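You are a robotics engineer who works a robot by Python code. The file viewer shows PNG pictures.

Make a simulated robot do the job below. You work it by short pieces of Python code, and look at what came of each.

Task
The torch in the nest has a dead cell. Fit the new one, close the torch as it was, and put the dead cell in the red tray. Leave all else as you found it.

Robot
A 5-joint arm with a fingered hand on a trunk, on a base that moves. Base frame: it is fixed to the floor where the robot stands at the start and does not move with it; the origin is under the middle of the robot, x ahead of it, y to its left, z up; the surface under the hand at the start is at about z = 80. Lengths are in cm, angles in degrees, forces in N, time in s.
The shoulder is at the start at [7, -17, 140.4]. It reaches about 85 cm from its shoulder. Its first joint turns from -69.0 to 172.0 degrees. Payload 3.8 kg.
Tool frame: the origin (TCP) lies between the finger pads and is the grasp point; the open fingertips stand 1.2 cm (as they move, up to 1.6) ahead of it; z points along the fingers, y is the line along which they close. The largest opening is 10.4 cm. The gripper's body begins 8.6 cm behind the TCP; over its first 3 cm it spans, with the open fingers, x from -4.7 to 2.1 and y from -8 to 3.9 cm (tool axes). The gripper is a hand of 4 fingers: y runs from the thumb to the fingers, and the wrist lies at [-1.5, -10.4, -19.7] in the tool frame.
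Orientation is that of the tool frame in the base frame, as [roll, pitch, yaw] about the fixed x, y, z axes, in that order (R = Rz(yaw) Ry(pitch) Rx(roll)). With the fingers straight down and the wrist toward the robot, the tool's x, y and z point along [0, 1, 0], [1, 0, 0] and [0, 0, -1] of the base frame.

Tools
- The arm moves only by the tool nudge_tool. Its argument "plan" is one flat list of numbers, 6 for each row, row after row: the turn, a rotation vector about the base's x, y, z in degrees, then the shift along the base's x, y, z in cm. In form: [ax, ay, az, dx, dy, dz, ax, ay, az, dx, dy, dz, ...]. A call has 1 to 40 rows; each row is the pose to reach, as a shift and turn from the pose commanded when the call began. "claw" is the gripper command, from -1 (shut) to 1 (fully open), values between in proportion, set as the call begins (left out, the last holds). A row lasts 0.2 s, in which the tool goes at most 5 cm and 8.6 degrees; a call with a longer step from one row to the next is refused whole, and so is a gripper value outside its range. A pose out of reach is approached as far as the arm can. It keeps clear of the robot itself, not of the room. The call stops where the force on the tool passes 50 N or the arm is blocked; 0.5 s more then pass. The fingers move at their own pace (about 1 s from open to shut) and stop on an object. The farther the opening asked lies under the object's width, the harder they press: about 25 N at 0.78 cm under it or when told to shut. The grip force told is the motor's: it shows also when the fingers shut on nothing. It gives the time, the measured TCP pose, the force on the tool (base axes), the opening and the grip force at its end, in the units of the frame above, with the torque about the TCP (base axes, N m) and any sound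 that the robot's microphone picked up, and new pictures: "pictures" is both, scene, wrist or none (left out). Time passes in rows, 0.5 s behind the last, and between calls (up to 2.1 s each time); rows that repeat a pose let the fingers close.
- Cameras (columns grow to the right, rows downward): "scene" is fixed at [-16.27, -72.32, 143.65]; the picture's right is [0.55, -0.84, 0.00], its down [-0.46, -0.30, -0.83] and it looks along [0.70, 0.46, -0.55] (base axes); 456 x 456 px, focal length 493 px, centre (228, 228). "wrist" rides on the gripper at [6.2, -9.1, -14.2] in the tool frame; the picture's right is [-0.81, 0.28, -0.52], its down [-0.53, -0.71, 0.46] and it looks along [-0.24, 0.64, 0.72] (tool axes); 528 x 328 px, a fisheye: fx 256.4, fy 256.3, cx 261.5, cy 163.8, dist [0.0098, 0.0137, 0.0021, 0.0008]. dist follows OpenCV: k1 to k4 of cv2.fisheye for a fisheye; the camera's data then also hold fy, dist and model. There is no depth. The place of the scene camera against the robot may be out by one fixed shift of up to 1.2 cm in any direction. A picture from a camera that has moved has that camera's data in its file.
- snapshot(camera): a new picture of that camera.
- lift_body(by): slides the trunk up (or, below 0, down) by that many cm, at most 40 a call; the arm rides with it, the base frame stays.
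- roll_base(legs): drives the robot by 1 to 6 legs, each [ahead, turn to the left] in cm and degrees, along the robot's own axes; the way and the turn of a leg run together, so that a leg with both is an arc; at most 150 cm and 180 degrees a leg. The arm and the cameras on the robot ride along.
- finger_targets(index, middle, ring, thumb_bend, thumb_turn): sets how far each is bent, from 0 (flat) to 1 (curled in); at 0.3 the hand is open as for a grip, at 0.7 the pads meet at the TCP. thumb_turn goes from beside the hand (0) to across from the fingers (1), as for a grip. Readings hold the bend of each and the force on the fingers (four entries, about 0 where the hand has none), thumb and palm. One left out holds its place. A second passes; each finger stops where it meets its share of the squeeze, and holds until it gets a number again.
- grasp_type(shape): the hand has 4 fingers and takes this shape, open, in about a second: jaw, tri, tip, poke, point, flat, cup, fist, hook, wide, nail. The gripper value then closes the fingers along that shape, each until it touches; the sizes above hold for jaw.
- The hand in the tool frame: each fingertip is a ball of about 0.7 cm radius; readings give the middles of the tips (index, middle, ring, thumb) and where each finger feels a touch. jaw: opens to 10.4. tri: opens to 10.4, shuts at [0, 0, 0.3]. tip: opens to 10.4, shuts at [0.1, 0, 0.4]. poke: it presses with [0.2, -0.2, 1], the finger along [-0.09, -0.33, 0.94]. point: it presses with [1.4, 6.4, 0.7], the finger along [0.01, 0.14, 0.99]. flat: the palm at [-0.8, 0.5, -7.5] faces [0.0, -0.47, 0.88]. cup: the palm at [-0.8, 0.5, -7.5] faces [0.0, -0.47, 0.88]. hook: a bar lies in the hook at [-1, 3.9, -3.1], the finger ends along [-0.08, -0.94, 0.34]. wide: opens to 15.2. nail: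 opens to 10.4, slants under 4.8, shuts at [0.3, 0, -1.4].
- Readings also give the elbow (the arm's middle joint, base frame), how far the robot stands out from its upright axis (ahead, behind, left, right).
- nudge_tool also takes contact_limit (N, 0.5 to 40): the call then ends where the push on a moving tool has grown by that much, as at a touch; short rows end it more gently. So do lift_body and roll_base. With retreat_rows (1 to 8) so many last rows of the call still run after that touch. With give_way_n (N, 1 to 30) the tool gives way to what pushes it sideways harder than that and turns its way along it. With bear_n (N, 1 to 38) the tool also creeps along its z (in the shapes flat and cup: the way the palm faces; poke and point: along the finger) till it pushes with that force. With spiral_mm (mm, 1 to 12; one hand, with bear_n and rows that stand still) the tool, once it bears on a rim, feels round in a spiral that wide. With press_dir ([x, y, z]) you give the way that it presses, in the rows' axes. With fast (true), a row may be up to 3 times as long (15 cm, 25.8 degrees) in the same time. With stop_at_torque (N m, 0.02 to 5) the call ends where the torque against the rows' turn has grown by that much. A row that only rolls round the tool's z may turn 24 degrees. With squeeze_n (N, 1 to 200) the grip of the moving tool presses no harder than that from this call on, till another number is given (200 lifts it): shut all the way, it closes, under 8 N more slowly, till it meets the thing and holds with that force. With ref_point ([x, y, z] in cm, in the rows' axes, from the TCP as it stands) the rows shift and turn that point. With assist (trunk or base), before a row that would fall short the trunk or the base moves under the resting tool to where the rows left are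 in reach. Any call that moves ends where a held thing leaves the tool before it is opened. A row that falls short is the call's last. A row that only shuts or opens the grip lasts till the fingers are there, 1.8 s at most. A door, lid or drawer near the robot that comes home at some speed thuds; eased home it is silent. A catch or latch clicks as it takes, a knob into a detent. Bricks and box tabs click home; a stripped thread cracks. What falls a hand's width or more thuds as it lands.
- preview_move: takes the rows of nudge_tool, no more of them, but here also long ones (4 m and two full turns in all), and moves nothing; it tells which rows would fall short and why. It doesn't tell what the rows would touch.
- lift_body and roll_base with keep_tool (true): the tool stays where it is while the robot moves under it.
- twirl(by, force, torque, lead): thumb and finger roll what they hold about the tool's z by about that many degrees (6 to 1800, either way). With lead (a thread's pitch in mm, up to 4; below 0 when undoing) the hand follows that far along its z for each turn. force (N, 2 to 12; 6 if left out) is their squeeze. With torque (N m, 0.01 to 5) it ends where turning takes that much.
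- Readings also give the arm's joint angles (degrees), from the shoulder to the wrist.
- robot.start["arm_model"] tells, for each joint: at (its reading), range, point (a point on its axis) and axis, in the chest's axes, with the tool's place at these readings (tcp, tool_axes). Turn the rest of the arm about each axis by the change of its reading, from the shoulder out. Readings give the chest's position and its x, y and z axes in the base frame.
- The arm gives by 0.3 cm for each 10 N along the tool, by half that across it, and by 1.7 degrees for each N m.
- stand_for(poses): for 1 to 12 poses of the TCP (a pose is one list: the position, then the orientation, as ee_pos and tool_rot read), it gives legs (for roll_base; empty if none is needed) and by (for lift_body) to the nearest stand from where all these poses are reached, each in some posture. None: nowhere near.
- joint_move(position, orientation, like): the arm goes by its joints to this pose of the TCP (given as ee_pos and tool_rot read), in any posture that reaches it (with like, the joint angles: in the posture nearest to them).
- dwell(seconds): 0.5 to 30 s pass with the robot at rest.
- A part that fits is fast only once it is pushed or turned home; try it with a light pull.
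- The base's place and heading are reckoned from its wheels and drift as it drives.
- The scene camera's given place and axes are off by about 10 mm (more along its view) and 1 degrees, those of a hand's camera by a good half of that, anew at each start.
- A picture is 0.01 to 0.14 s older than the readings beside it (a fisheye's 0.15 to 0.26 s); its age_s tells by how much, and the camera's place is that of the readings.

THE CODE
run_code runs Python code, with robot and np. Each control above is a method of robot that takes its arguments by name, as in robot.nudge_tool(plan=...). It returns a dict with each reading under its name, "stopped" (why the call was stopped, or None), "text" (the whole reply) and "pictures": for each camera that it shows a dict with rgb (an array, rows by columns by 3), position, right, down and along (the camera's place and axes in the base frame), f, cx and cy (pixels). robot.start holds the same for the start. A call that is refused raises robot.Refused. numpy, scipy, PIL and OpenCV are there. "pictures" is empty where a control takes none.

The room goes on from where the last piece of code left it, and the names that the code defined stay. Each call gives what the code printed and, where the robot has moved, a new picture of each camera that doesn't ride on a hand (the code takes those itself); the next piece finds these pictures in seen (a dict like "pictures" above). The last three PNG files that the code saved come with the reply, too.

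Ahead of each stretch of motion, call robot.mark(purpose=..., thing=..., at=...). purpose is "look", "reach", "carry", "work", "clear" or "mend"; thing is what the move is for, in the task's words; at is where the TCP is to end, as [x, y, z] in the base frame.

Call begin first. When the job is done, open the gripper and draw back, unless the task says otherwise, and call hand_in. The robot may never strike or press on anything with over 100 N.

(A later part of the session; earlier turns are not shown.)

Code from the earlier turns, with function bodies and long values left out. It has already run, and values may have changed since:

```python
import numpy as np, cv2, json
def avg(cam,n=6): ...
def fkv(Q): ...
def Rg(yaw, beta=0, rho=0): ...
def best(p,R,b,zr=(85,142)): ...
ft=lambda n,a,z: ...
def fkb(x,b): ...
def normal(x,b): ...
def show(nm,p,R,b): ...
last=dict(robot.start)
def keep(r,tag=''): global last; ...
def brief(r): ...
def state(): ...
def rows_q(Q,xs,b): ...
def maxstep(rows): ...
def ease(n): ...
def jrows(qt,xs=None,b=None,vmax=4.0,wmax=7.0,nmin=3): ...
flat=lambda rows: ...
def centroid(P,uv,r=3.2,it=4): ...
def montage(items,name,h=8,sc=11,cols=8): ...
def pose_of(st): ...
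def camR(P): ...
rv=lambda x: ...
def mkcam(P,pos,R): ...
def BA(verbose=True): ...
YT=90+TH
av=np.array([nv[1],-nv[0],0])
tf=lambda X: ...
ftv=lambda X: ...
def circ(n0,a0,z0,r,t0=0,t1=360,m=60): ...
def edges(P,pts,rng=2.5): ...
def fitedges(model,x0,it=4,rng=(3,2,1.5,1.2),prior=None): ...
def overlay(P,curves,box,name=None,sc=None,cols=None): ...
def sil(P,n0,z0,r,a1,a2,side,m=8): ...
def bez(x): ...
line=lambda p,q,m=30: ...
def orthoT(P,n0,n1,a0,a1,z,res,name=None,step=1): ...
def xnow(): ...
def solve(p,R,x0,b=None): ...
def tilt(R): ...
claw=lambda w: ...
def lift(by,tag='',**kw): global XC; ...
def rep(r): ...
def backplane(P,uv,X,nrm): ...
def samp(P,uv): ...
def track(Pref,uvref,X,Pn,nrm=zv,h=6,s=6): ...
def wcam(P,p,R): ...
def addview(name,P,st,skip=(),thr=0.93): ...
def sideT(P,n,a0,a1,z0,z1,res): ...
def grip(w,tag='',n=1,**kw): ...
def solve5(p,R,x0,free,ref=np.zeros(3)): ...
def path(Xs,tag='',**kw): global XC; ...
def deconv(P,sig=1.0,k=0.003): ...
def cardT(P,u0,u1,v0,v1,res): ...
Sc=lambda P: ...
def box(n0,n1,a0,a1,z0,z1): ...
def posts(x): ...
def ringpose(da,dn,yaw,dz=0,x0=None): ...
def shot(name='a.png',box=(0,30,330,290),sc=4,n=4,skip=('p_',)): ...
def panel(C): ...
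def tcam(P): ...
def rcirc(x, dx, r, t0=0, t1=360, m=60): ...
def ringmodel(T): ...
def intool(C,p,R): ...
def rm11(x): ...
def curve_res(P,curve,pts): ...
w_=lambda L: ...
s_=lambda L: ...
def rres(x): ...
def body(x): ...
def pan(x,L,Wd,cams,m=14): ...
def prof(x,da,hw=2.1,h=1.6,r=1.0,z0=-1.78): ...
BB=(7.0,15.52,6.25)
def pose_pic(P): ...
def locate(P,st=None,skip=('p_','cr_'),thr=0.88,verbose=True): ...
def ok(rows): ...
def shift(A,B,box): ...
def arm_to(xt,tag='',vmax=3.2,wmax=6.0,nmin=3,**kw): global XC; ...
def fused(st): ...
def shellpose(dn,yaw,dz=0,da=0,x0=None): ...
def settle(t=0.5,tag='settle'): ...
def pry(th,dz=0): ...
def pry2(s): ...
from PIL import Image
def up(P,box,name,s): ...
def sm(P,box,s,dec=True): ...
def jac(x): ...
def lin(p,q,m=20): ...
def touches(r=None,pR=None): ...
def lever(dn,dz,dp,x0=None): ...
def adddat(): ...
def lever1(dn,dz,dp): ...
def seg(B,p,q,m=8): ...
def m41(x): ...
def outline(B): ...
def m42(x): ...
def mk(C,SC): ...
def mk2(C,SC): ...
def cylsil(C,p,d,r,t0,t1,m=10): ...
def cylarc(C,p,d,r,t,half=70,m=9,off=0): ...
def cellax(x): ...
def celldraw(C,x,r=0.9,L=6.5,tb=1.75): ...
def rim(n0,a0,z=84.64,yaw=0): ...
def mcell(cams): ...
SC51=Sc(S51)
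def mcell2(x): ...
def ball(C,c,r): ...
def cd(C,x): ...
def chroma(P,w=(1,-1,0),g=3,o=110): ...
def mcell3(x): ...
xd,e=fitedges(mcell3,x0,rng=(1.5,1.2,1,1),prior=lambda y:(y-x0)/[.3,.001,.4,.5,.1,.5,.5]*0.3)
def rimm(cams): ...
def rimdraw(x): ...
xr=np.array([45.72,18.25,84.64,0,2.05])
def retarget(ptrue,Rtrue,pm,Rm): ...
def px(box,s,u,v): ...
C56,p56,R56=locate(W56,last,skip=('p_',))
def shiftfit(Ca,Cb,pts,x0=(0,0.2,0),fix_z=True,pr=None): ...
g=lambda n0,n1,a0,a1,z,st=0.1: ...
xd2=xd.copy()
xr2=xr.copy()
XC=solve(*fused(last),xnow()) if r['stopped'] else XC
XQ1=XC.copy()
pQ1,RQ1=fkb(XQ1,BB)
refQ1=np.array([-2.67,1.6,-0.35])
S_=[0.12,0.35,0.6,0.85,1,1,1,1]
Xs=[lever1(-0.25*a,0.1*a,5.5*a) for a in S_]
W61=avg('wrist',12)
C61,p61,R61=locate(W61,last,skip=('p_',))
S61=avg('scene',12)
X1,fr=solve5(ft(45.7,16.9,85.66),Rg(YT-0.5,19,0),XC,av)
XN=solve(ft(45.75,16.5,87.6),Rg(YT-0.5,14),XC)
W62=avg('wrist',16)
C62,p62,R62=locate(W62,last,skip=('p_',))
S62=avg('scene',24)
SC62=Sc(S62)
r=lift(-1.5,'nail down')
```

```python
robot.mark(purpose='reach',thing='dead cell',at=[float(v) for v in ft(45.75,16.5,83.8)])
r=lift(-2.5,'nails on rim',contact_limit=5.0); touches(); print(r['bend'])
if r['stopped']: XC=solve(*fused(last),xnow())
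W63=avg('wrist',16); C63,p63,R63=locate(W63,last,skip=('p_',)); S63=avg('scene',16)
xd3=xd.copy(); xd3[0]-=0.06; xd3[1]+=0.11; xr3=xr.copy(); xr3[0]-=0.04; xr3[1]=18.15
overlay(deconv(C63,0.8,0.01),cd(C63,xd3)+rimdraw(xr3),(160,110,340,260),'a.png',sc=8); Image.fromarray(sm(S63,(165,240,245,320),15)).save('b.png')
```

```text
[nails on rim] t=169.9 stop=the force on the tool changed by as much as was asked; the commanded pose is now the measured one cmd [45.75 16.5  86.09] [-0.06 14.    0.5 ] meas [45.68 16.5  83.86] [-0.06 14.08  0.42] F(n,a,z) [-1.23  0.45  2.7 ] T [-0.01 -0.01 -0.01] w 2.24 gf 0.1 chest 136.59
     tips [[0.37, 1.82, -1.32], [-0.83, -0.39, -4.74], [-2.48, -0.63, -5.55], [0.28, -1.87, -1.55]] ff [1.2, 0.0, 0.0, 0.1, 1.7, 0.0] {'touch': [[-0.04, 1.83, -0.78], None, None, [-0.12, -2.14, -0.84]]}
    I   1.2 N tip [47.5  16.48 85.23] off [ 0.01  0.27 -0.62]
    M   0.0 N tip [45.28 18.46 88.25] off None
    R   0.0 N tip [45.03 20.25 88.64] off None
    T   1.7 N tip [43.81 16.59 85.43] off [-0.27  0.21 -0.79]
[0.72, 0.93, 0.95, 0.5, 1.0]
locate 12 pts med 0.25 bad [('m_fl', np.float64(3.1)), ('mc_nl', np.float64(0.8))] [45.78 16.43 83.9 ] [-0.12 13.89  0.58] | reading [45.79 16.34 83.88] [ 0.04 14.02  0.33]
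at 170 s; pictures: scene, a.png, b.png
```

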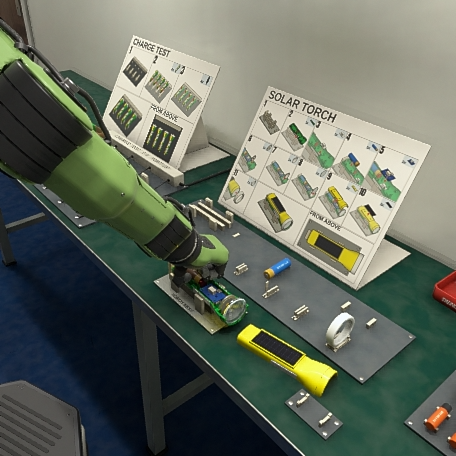

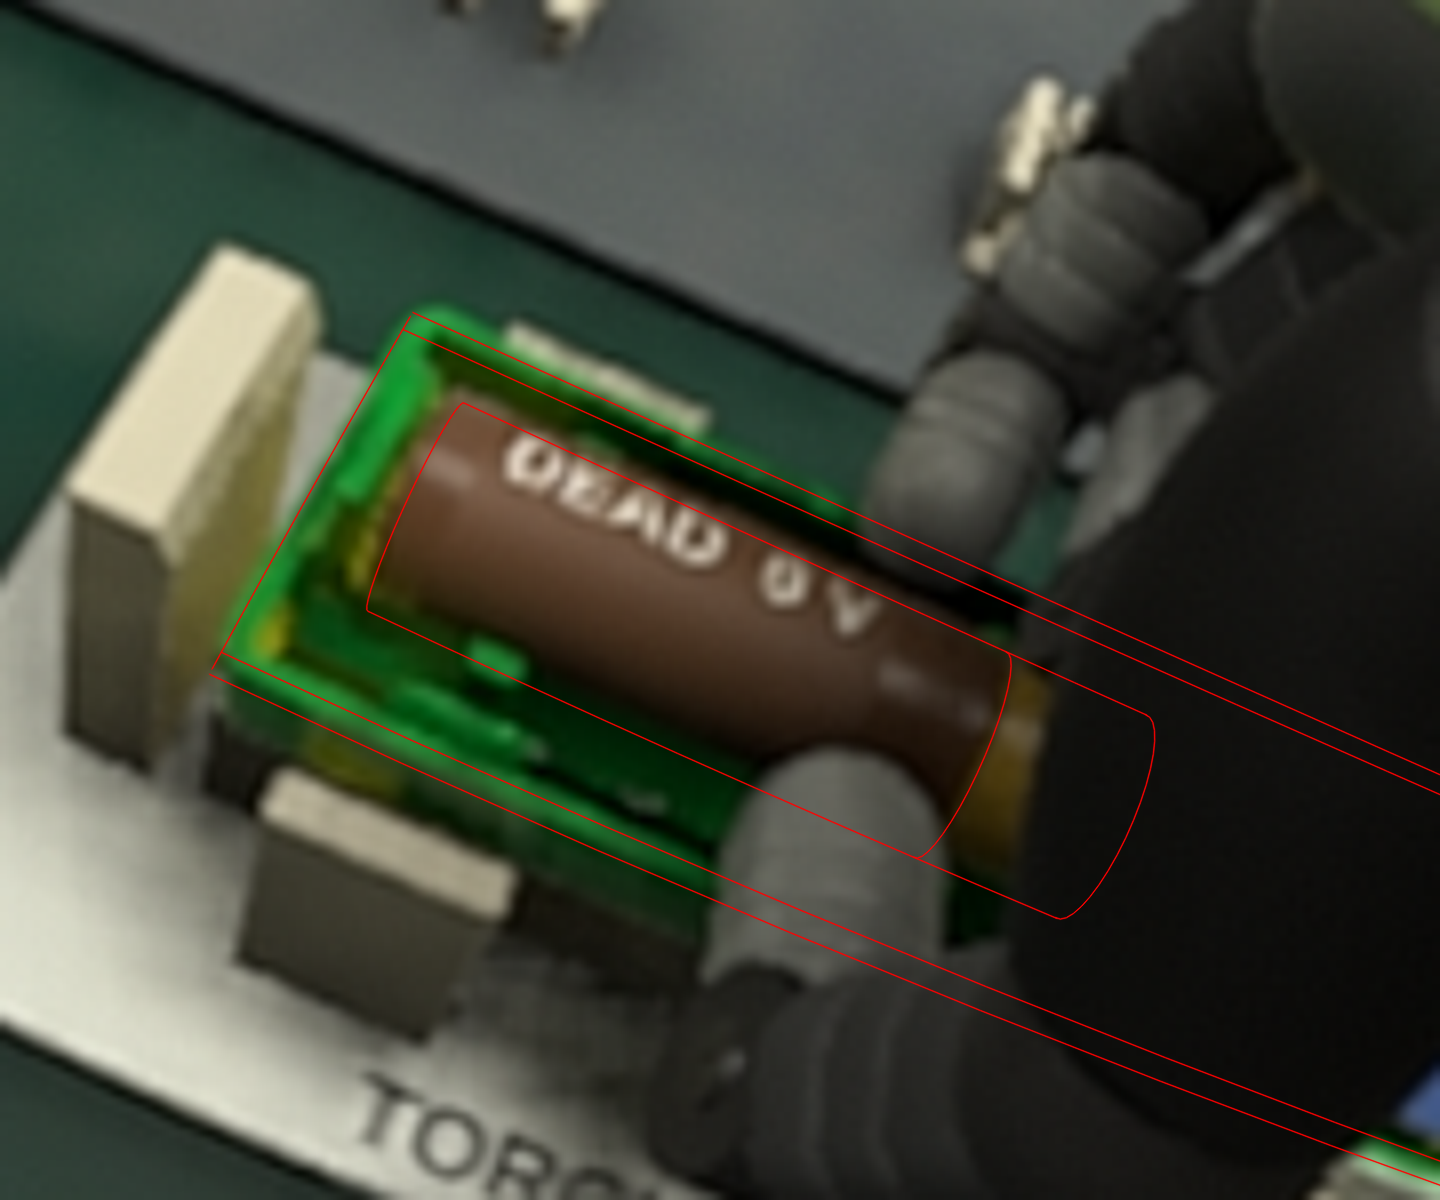

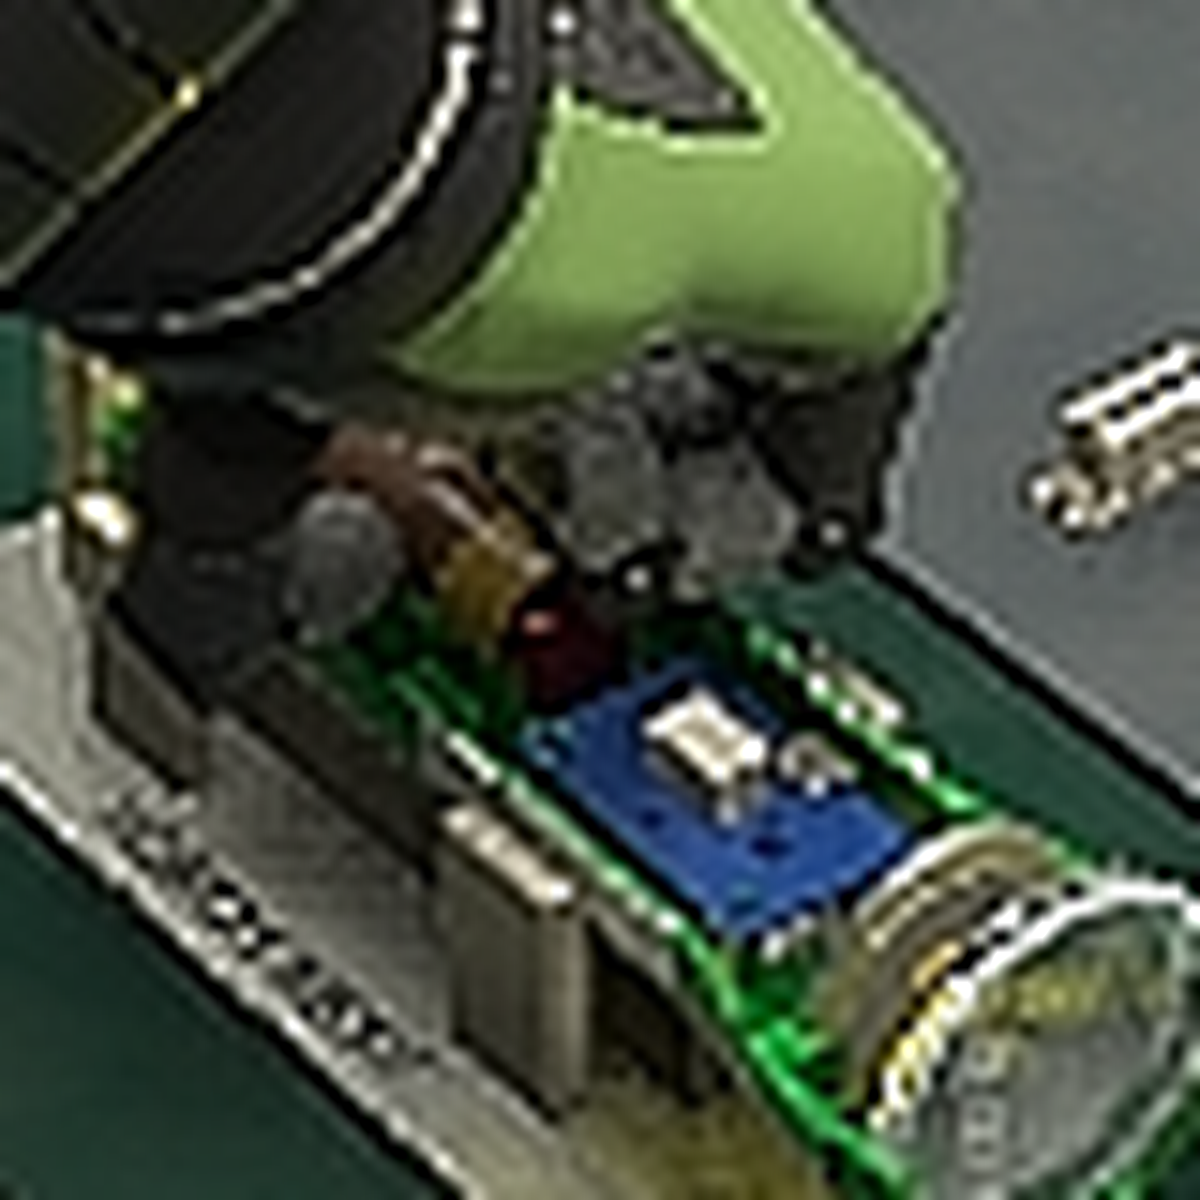

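```python
r=grip(None,'nail pinch',n=3,squeeze_n=20); touches(); print(r['bend'],tf(r.get('mean force',r['wrist_force'])))
W64=avg('wrist',16); C64,p64,R64=locate(W64,last,skip=('p_',)); S64=avg('scene',16)
overlay(deconv(C64,0.8,0.01),cd(C64,xd3)+rimdraw(xr3),(160,110,340,260),'a.png',sc=8); Image.fromarray(sm(S64,(165,240,245,320),15)).save('b.png')
```

```text
[nail pinch] t=171.0 stop=None cmd [45.68 16.5  83.86] [-0.06 14.08  0.42] meas [45.69 16.51 83.83] [-0.15 14.05  0.42] F(n,a,z) [-0.22 -0.04  2.  ] T [-0.03  0.01  0.01] w 1.19 gf 8.5 chest 136.58
     tips [[0.34, 1.34, -1.29], [-0.76, -0.47, -5.05], [-2.5, -0.82, -6.03], [0.25, -1.47, -1.48]] ff [15.3, 0.0, 0.0, 0.1, 15.2, 0.0] {'mean force': [0.1, -0.21, 1.71], 'touch': [[-0.01, 0.73, -0.91], None, None, [0.13, -1.05, -1.0]], "joints allow a turn about the tool's z of": [10.0, 0.0]}
    I  15.3 N tip [47.02 16.5  85.17] off [-0.61  0.24 -0.45]
    M   0.0 N tip [45.19 18.47 88.54] off None
    R   0.0 N tip [44.83 20.39 89.07] off None
    T  15.2 N tip [44.21 16.61 85.32] off [ 0.42  0.   -0.49]
[0.73, 0.96, 0.98, 0.5, 1.0] [0.15 0.18 1.71]
locate 12 pts med 0.21 bad [('m_fl', np.float64(2.9)), ('mc_nl', np.float64(0.9))] [45.79 16.45 83.87] [-0.1  13.94  0.56] | reading [45.77 16.35 83.85] [-0.03 13.98  0.28]
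at 171 s; pictures: scene, a.png, b.png
```

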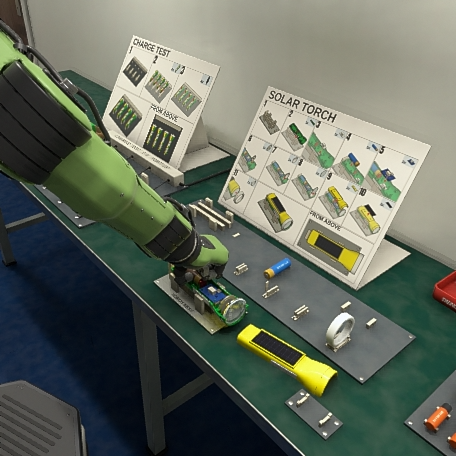

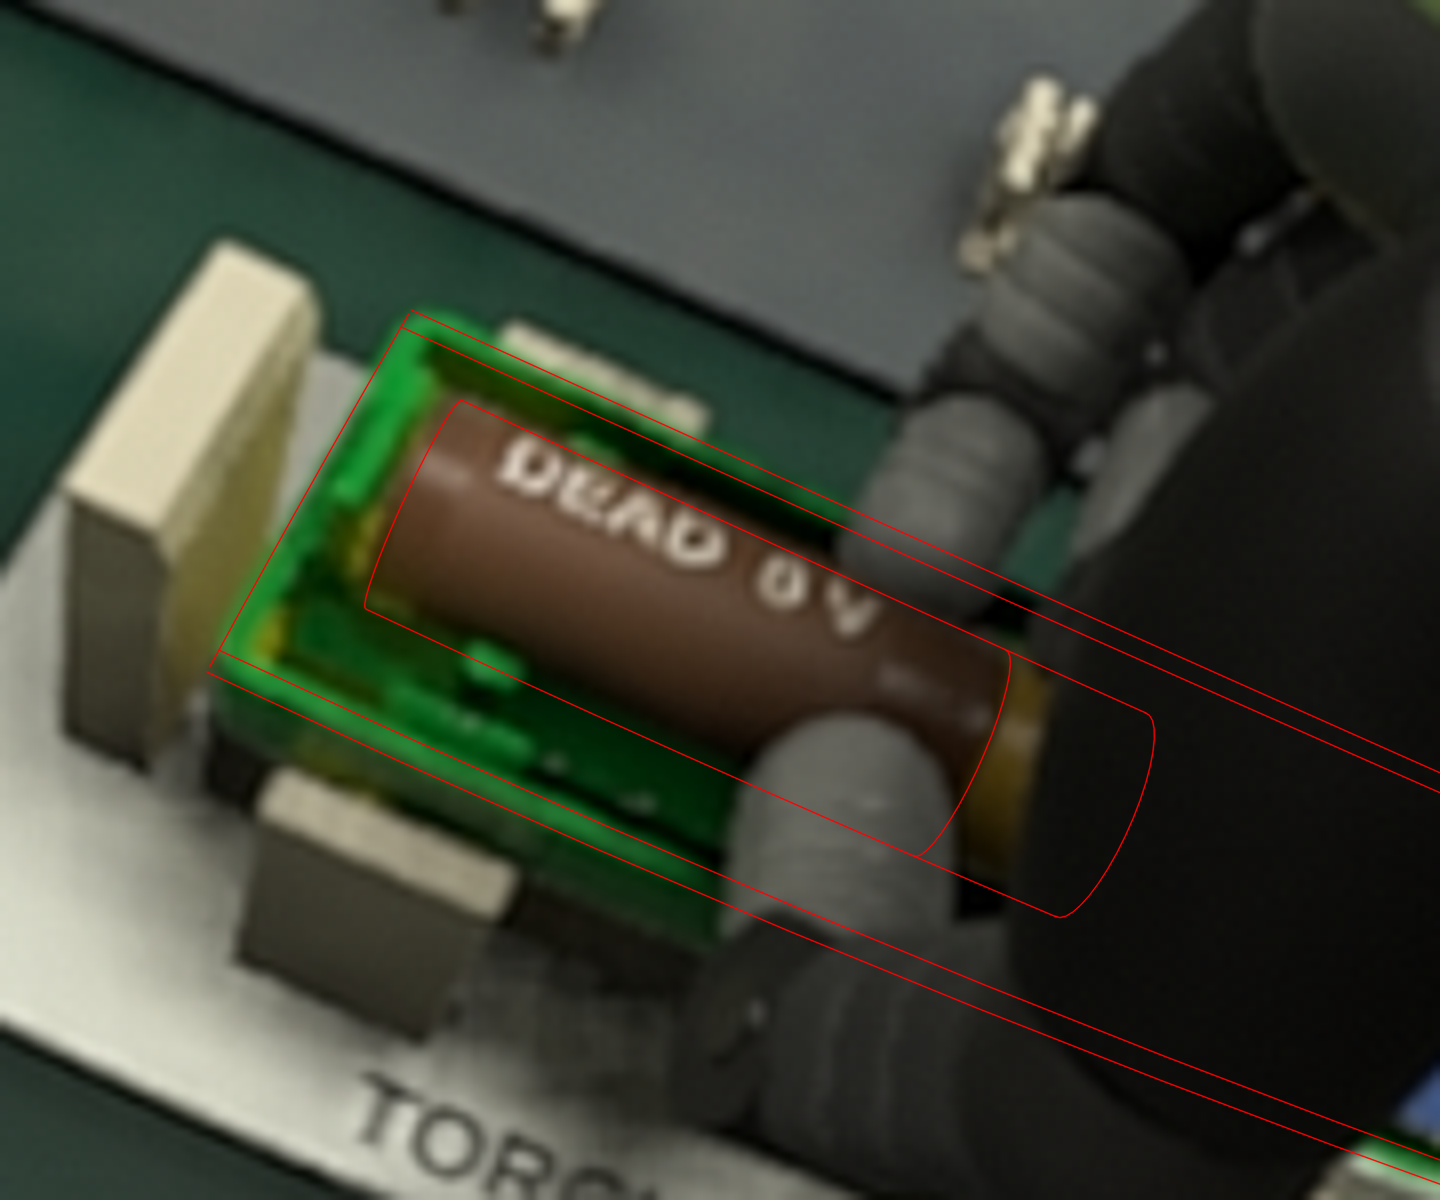

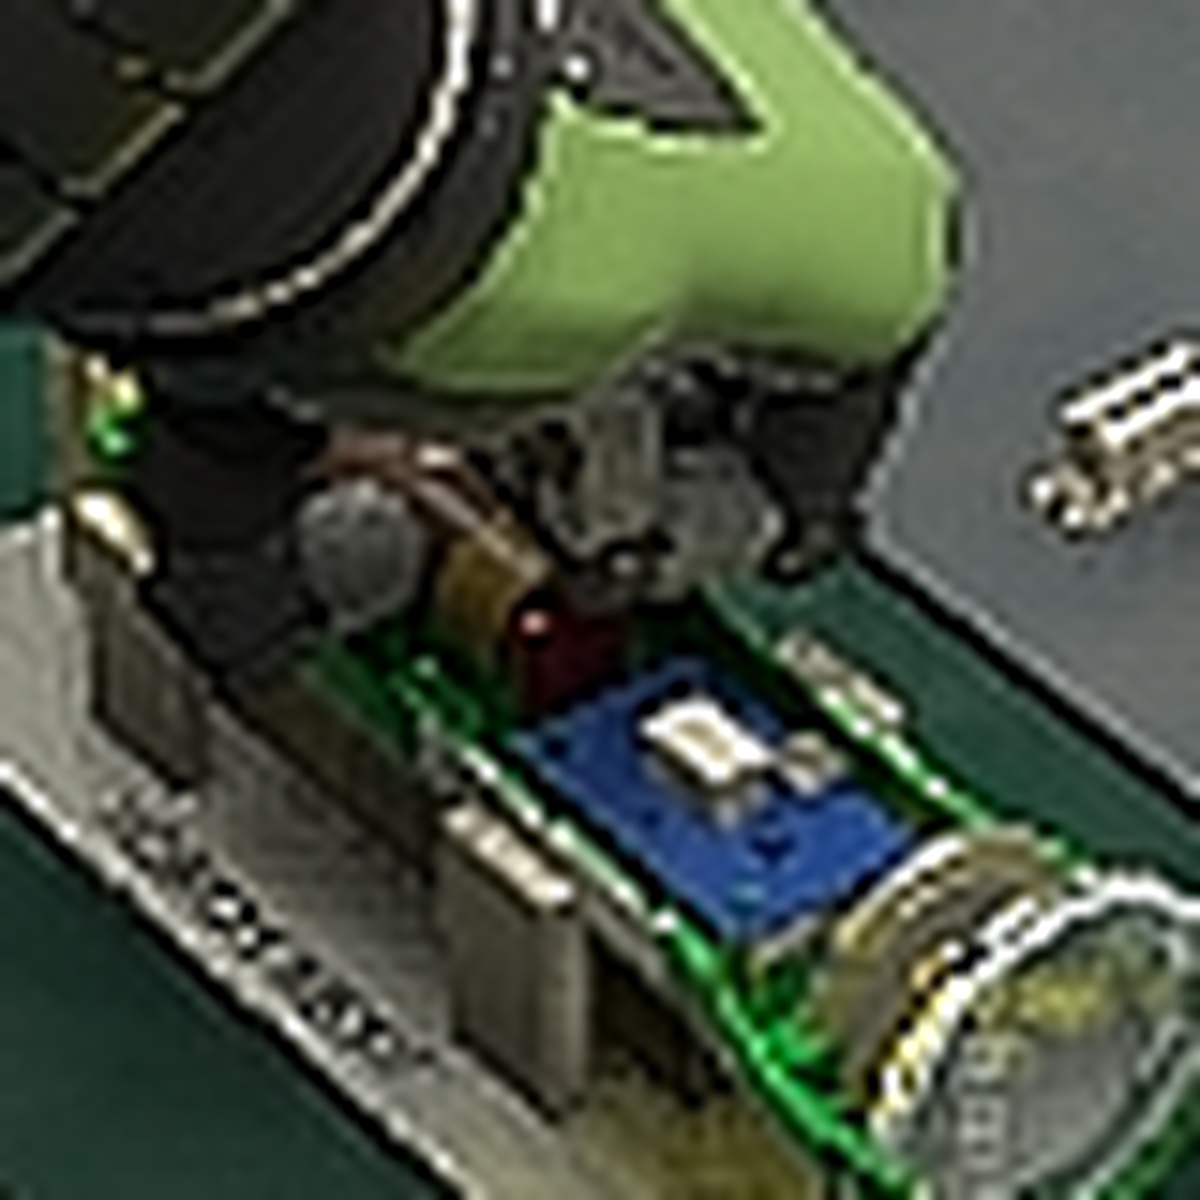

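```python
robot.mark(purpose='work',thing='dead cell',at=[float(v) for v in ft(45.75,16.5,84.2)])
r=keep(robot.finger_targets(ring=0.70),'ring down'); rep(r); touches(); print(r['bend'],tf(r.get('mean force',r['wrist_force'])))
S65=avg('scene',16); Image.fromarray(sm(S65,(165,240,245,320),15)).save('b.png')
```

```text
[ring down] t=172.0 stop=None cmd [45.68 16.5  83.86] [-0.06 14.08  0.42] meas [45.69 16.51 83.82] [-0.15 14.05  0.42] F(n,a,z) [-0.    0.73  1.4 ] T [ 0.01 -0.02  0.04] w 1.28 gf 9.8 chest 136.58
     tips [[0.35, 1.33, -1.37], [-0.75, -0.44, -5.49], [-2.48, -0.48, -4.56], [0.25, -1.47, -1.48]] ff [9.3, 0.0, 0.0, 0.1, 9.7, 0.0] {'mean force': [0.24, -0.38, 1.6], 'touch': [[0.15, 0.74, -0.93], None, None, [0.17, -1.03, -0.87]]}
    I   9.3 N tip [47.02 16.52 85.24] off [-0.59  0.08 -0.48]
    M   0.0 N tip [45.22 18.57 88.97] off None
    R   0.0 N tip [45.17 20.02 87.64] off None
    T   9.7 N tip [44.21 16.62 85.32] off [ 0.44 -0.07 -0.61]
[0.74, 0.98, 0.89, 0.5, 1.0] [0.33 0.3  1.6 ]
at 172 s; pictures: scene, b.png
```

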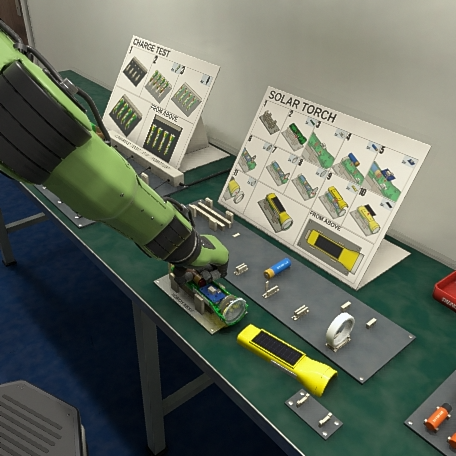

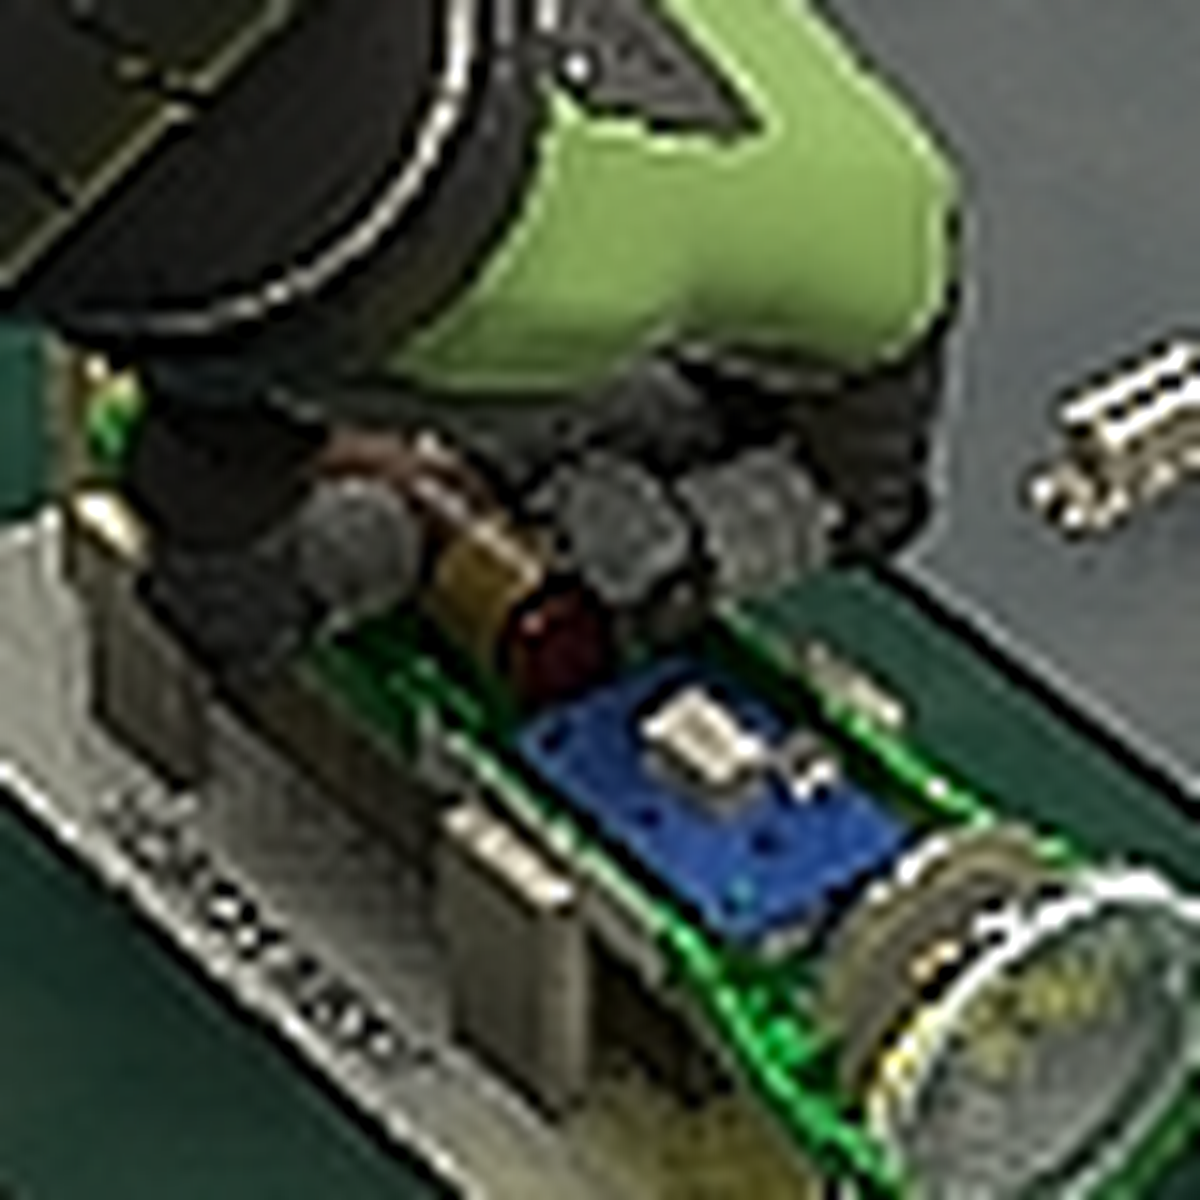

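```python
r=keep(robot.finger_targets(ring=0.60),'ring down'); rep(r); touches(); print(r['bend'],tf(r.get('mean force',r['wrist_force'])))
S65=avg('scene',16); Image.fromarray(sm(S65,(165,240,245,320),15)).save('b.png')
```

```text
[ring down] t=173.3 stop=None cmd [45.68 16.5  83.86] [-0.06 14.08  0.42] meas [45.7  16.54 83.82] [-0.15 13.86  0.4 ] F(n,a,z) [-0.77  0.94  5.1 ] T [-0.11  0.06 -0.03] w 1.28 gf 10.8 chest 136.58
     tips [[0.35, 1.33, -1.37], [-0.75, -0.44, -5.49], [-2.68, 0.38, -2.71], [0.25, -1.47, -1.48]] ff [9.7, 0.0, 3.6, 0.1, 9.6, 0.0] {'mean force': [-0.11, -0.58, 1.77], 'touch': [[0.23, 0.76, -0.85], None, [-3.02, 1.87, -1.45], [0.22, -0.98, -0.94]]}
    I   9.7 N tip [47.02 16.54 85.24] off [-0.57 -0.01 -0.53]
    M   0.0 N tip [45.23 18.58 88.97] off None
    R   3.6 N tip [46.05 19.79 85.81] off [ 1.49  0.04 -1.3 ]
    T   9.6 N tip [44.22 16.64 85.32] off [ 0.49 -0.1  -0.53]
[0.73, 0.98, 0.79, 0.5, 1.0] [0.05 0.59 1.77]
at 173 s; pictures: scene, b.png
```

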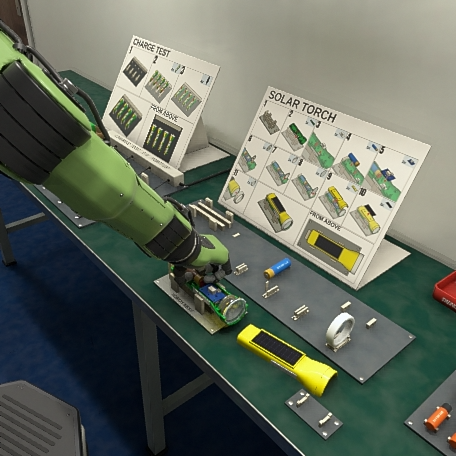

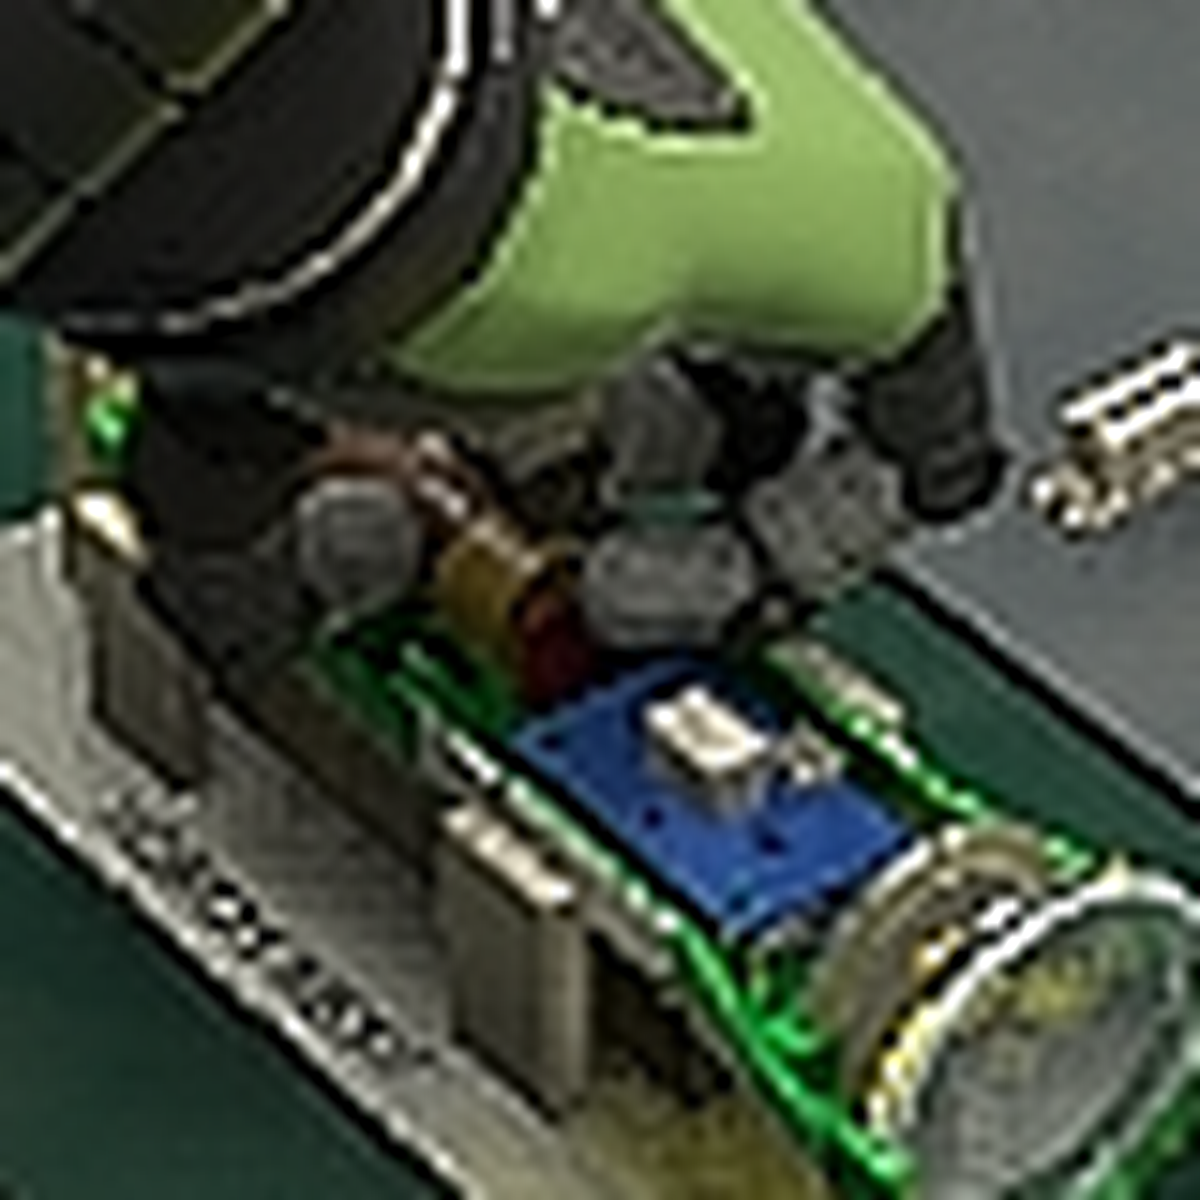

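```python
r=keep(robot.finger_targets(ring=0.555),'ring down'); rep(r); touches(); print(r['bend'],tf(r.get('mean force',r['wrist_force'])))
W66=avg('wrist',12); C66,p66,R66=locate(W66,last,skip=('p_',)); S66=avg('scene',16)
overlay(deconv(C66,0.8,0.01),cd(C66,xd3)+rimdraw(xr3),(160,110,340,260),'a.png',sc=8); Image.fromarray(sm(S66,(165,240,255,330),13)).save('b.png')
```

```text
[ring down] t=174.2 stop=None cmd [45.68 16.5  83.86] [-0.06 14.08  0.42] meas [45.76 16.51 83.85] [-0.33 13.8   0.55] F(n,a,z) [-2.56  1.23  7.5 ] T [-0.18  0.13 -0.21] w 1.28 gf 15.6 chest 136.53
     tips [[0.35, 1.33, -1.37], [-0.75, -0.44, -5.49], [-2.65, 1.51, -2.08], [0.42, -1.42, -1.51]] ff [10.7, 0.0, 11.2, 0.1, 8.8, 0.1] {'mean force': [-1.08, -0.65, 5.47], 'touch': [[0.14, 0.93, -0.91], None, [-2.37, 1.78, -1.49], [0.23, -0.91, -0.85]]}
    I  10.7 N tip [47.09 16.51 85.27] off [-0.4   0.09 -0.5 ]
    M   0.0 N tip [45.28 18.54 89.  ] off None
    R  11.2 N tip [47.24 19.6  85.24] off [ 0.28 -0.41 -0.5 ]
    T   8.8 N tip [44.34 16.45 85.41] off [ 0.51  0.03 -0.68]
[0.73, 0.98, 0.73, 0.5, 1.0] [-0.87  0.92  5.47]
locate 12 pts med 0.22 bad [('m_fl', np.float64(3.0)), ('mc_nl', np.float64(1.0))] [45.84 16.44 83.95] [-0.35 13.68  0.68] | reading [45.74 16.41 83.92] [-0.29 13.82  0.51]
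at 174 s; pictures: scene, a.png, b.png
```

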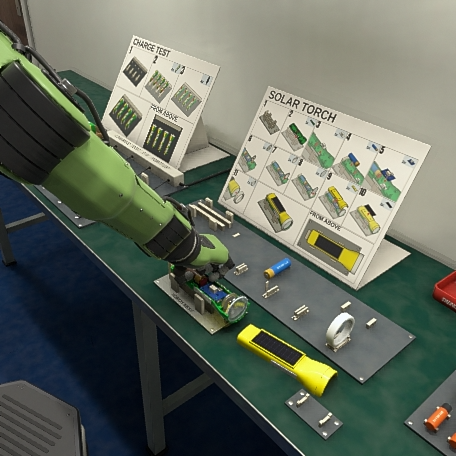

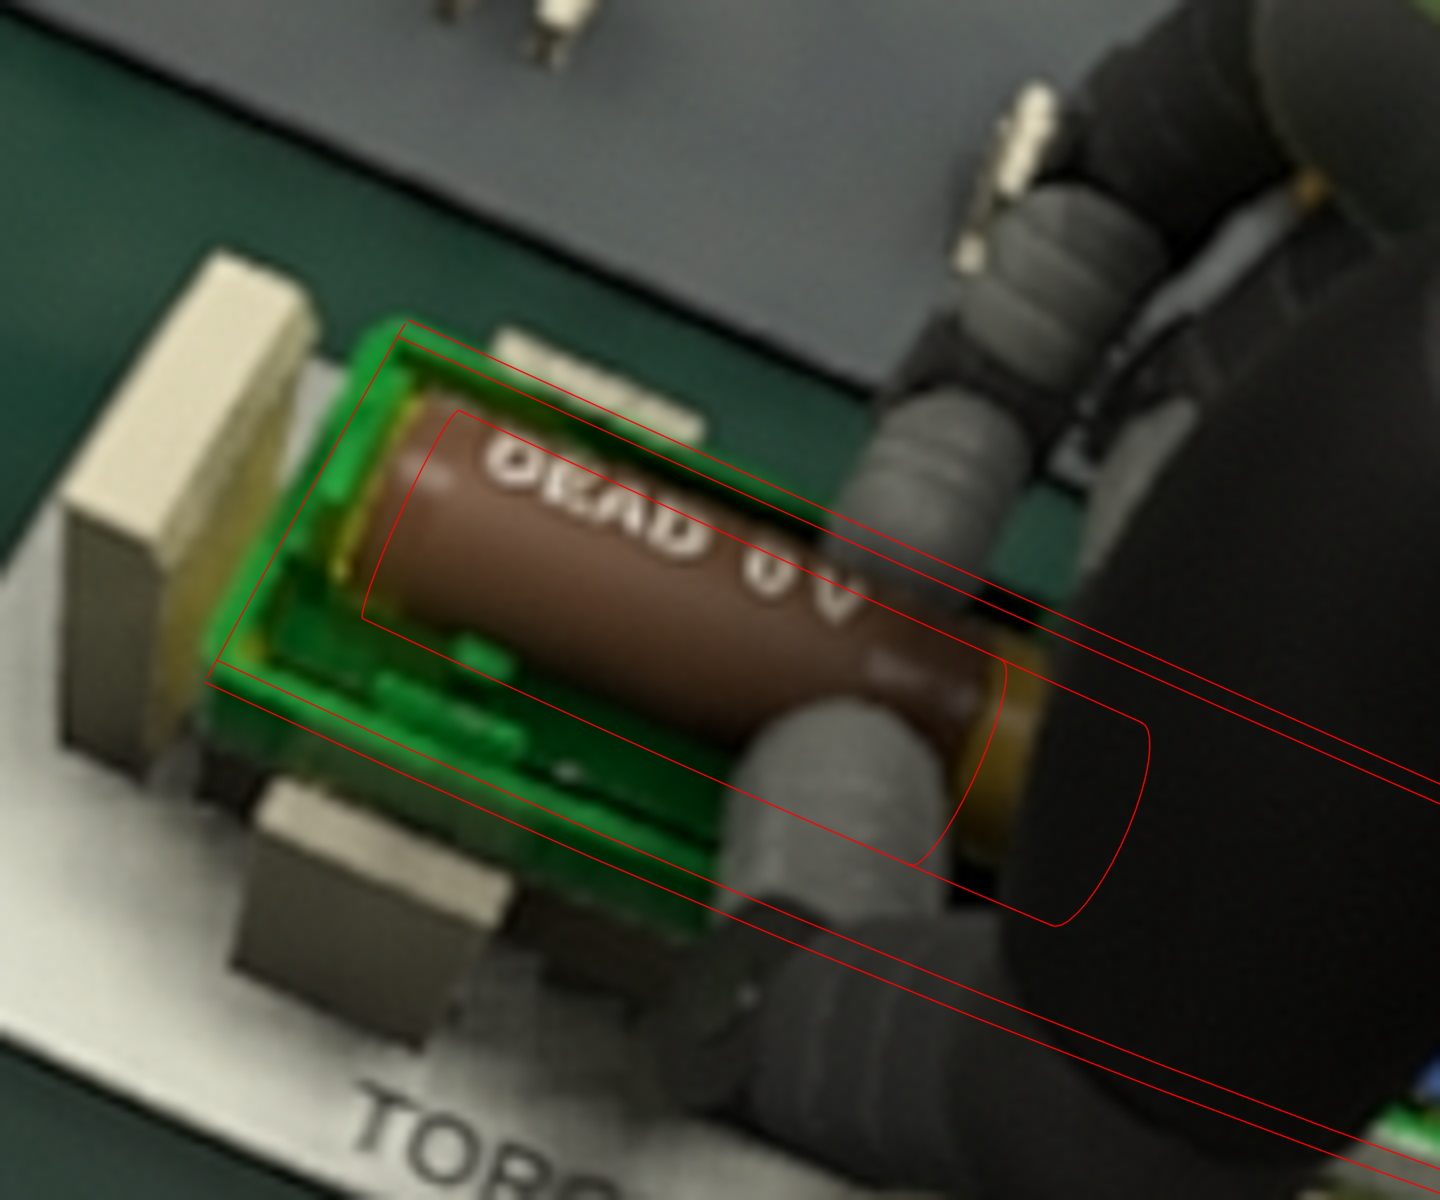

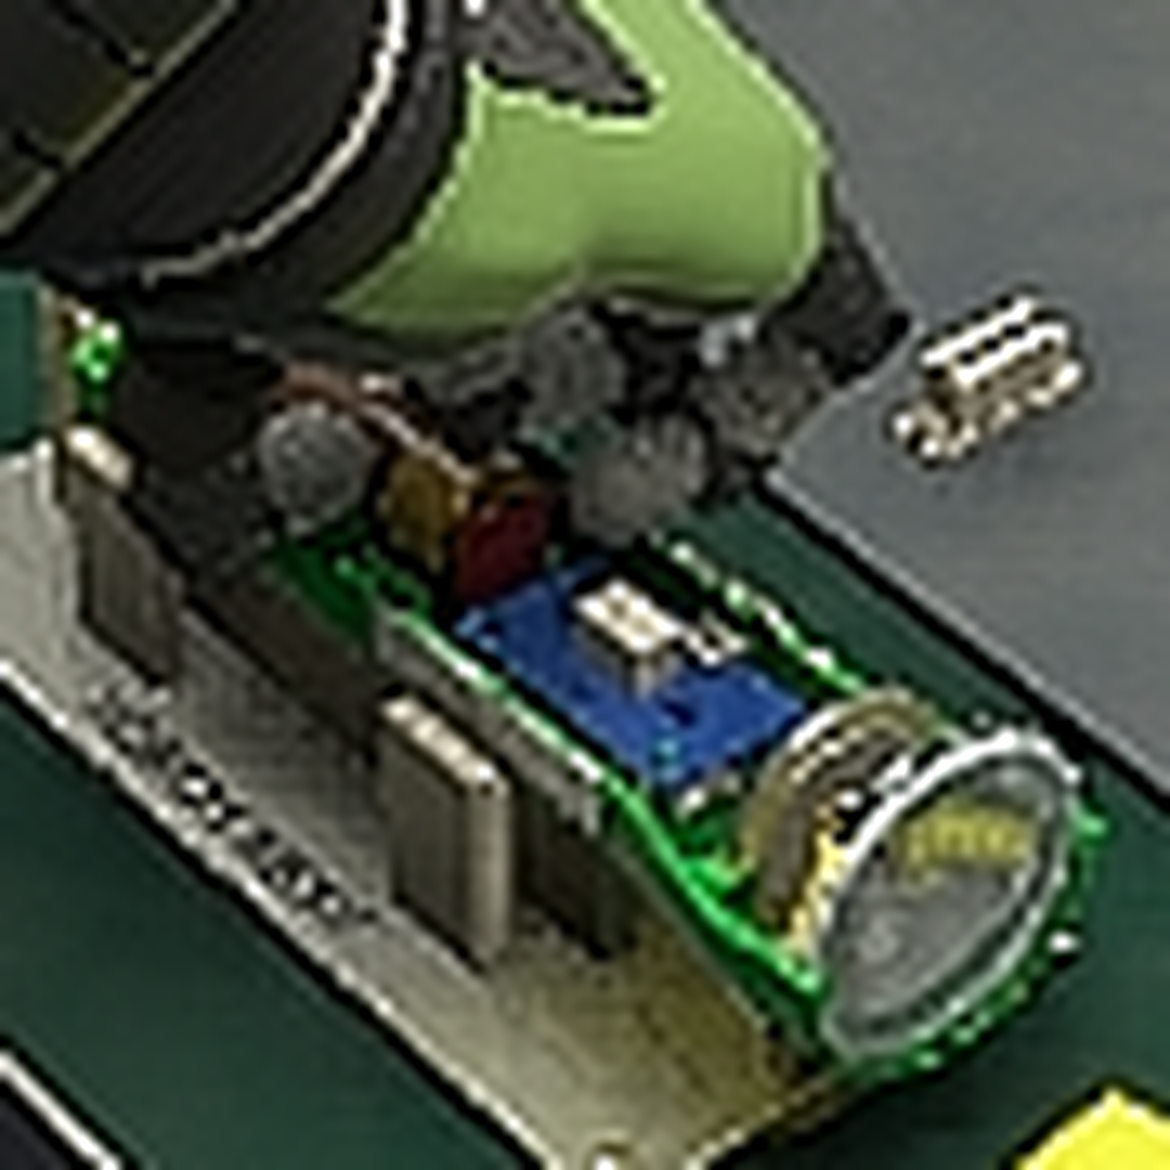

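```python
XQ1=XC.copy(); pQ1,RQ1=fkb(XQ1,BB); refQ1=np.array([-2.5,1.7,-1.5]); cQ1=pQ1+RQ1@refQ1
S_=[(0.2,0),(0.55,0.05),(0.85,0.2),(1,0.45),(1,0.7),(1,0.9),(1,1),(1,1),(1,1),(1,1)]
Xs=[lever1(-1.1*a,-0.05*a,7*b) for a,b in S_]
print(tf(fkb(Xs[3],BB)[0]),tilt(fkb(Xs[3],BB)[1]),tf(fkb(Xs[-1],BB)[0]),tilt(fkb(Xs[-1],BB)[1]),ok(rows_q(Xs,XC,BB)))
r=path(Xs,'lever cell'); touches(); print(tf(r.get('mean force',r['wrist_force'])))
W67=avg('wrist',12); C67,p67,R67=locate(W67,last,skip=('p_',)); S67=avg('scene',16)
overlay(deconv(C67,0.8,0.01),cd(C67,xd3)+rimdraw(xr3),(160,110,340,260),'a.png',sc=8); Image.fromarray(sm(S67,(165,240,255,330),13)).save('b.png')
```

```text
[44.56 16.46 84.03] [ 2.09 17.22  0.75] [44.57 16.42 84.21] [ 1.99 21.07  0.8 ] (True, 'every row is in reach')
[lever cell] t=176.3 stop=None cmd [44.57 16.42 84.21] [ 1.99 21.07  0.8 ] meas [45.12 16.42 84.4 ] [ 1.58 20.41  0.69] F(n,a,z) [8.05 2.42 7.2 ] T [-0.36  0.1  -0.08] w 1.33 gf 15.0 chest 136.69
     tips [[0.36, 1.65, -1.19], [-0.75, -0.44, -5.49], [-2.72, 1.68, -2.04], [0.45, -1.2, -1.66]] ff [12.7, 0.1, 13.4, 0.0, 3.6, 0.0] {'mean force': [7.81, -4.08, 8.04], 'touch': [[0.29, 1.13, -0.81], None, [-2.64, 2.2, -1.56], [0.03, -0.56, -0.86]], "joints allow a turn about the tool's z of": [10.0, 0.0]}
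    I  12.7 N tip [46.8  16.51 85.6 ] off [-0.53 -0.07 -0.37]
    M   0.1 N tip [44.8  19.04 89.3 ] off None
    R  13.4 N tip [46.8  19.7  85.32] off [ 0.51 -0.24 -0.44]
    T   3.6 N tip [43.97 16.57 86.15] off [ 0.61  0.12 -0.91]
[8.62 1.83 8.04]
locate 12 pts med 0.14 bad [('m_fl', np.float64(2.6)), ('mc_nl', np.float64(0.8))] [45.18 16.4  84.36] [ 1.55 20.27  0.93] | reading [45.11 16.47 84.32] [ 1.6  20.3   0.66]
at 176 s; pictures: scene, a.png, b.png
```

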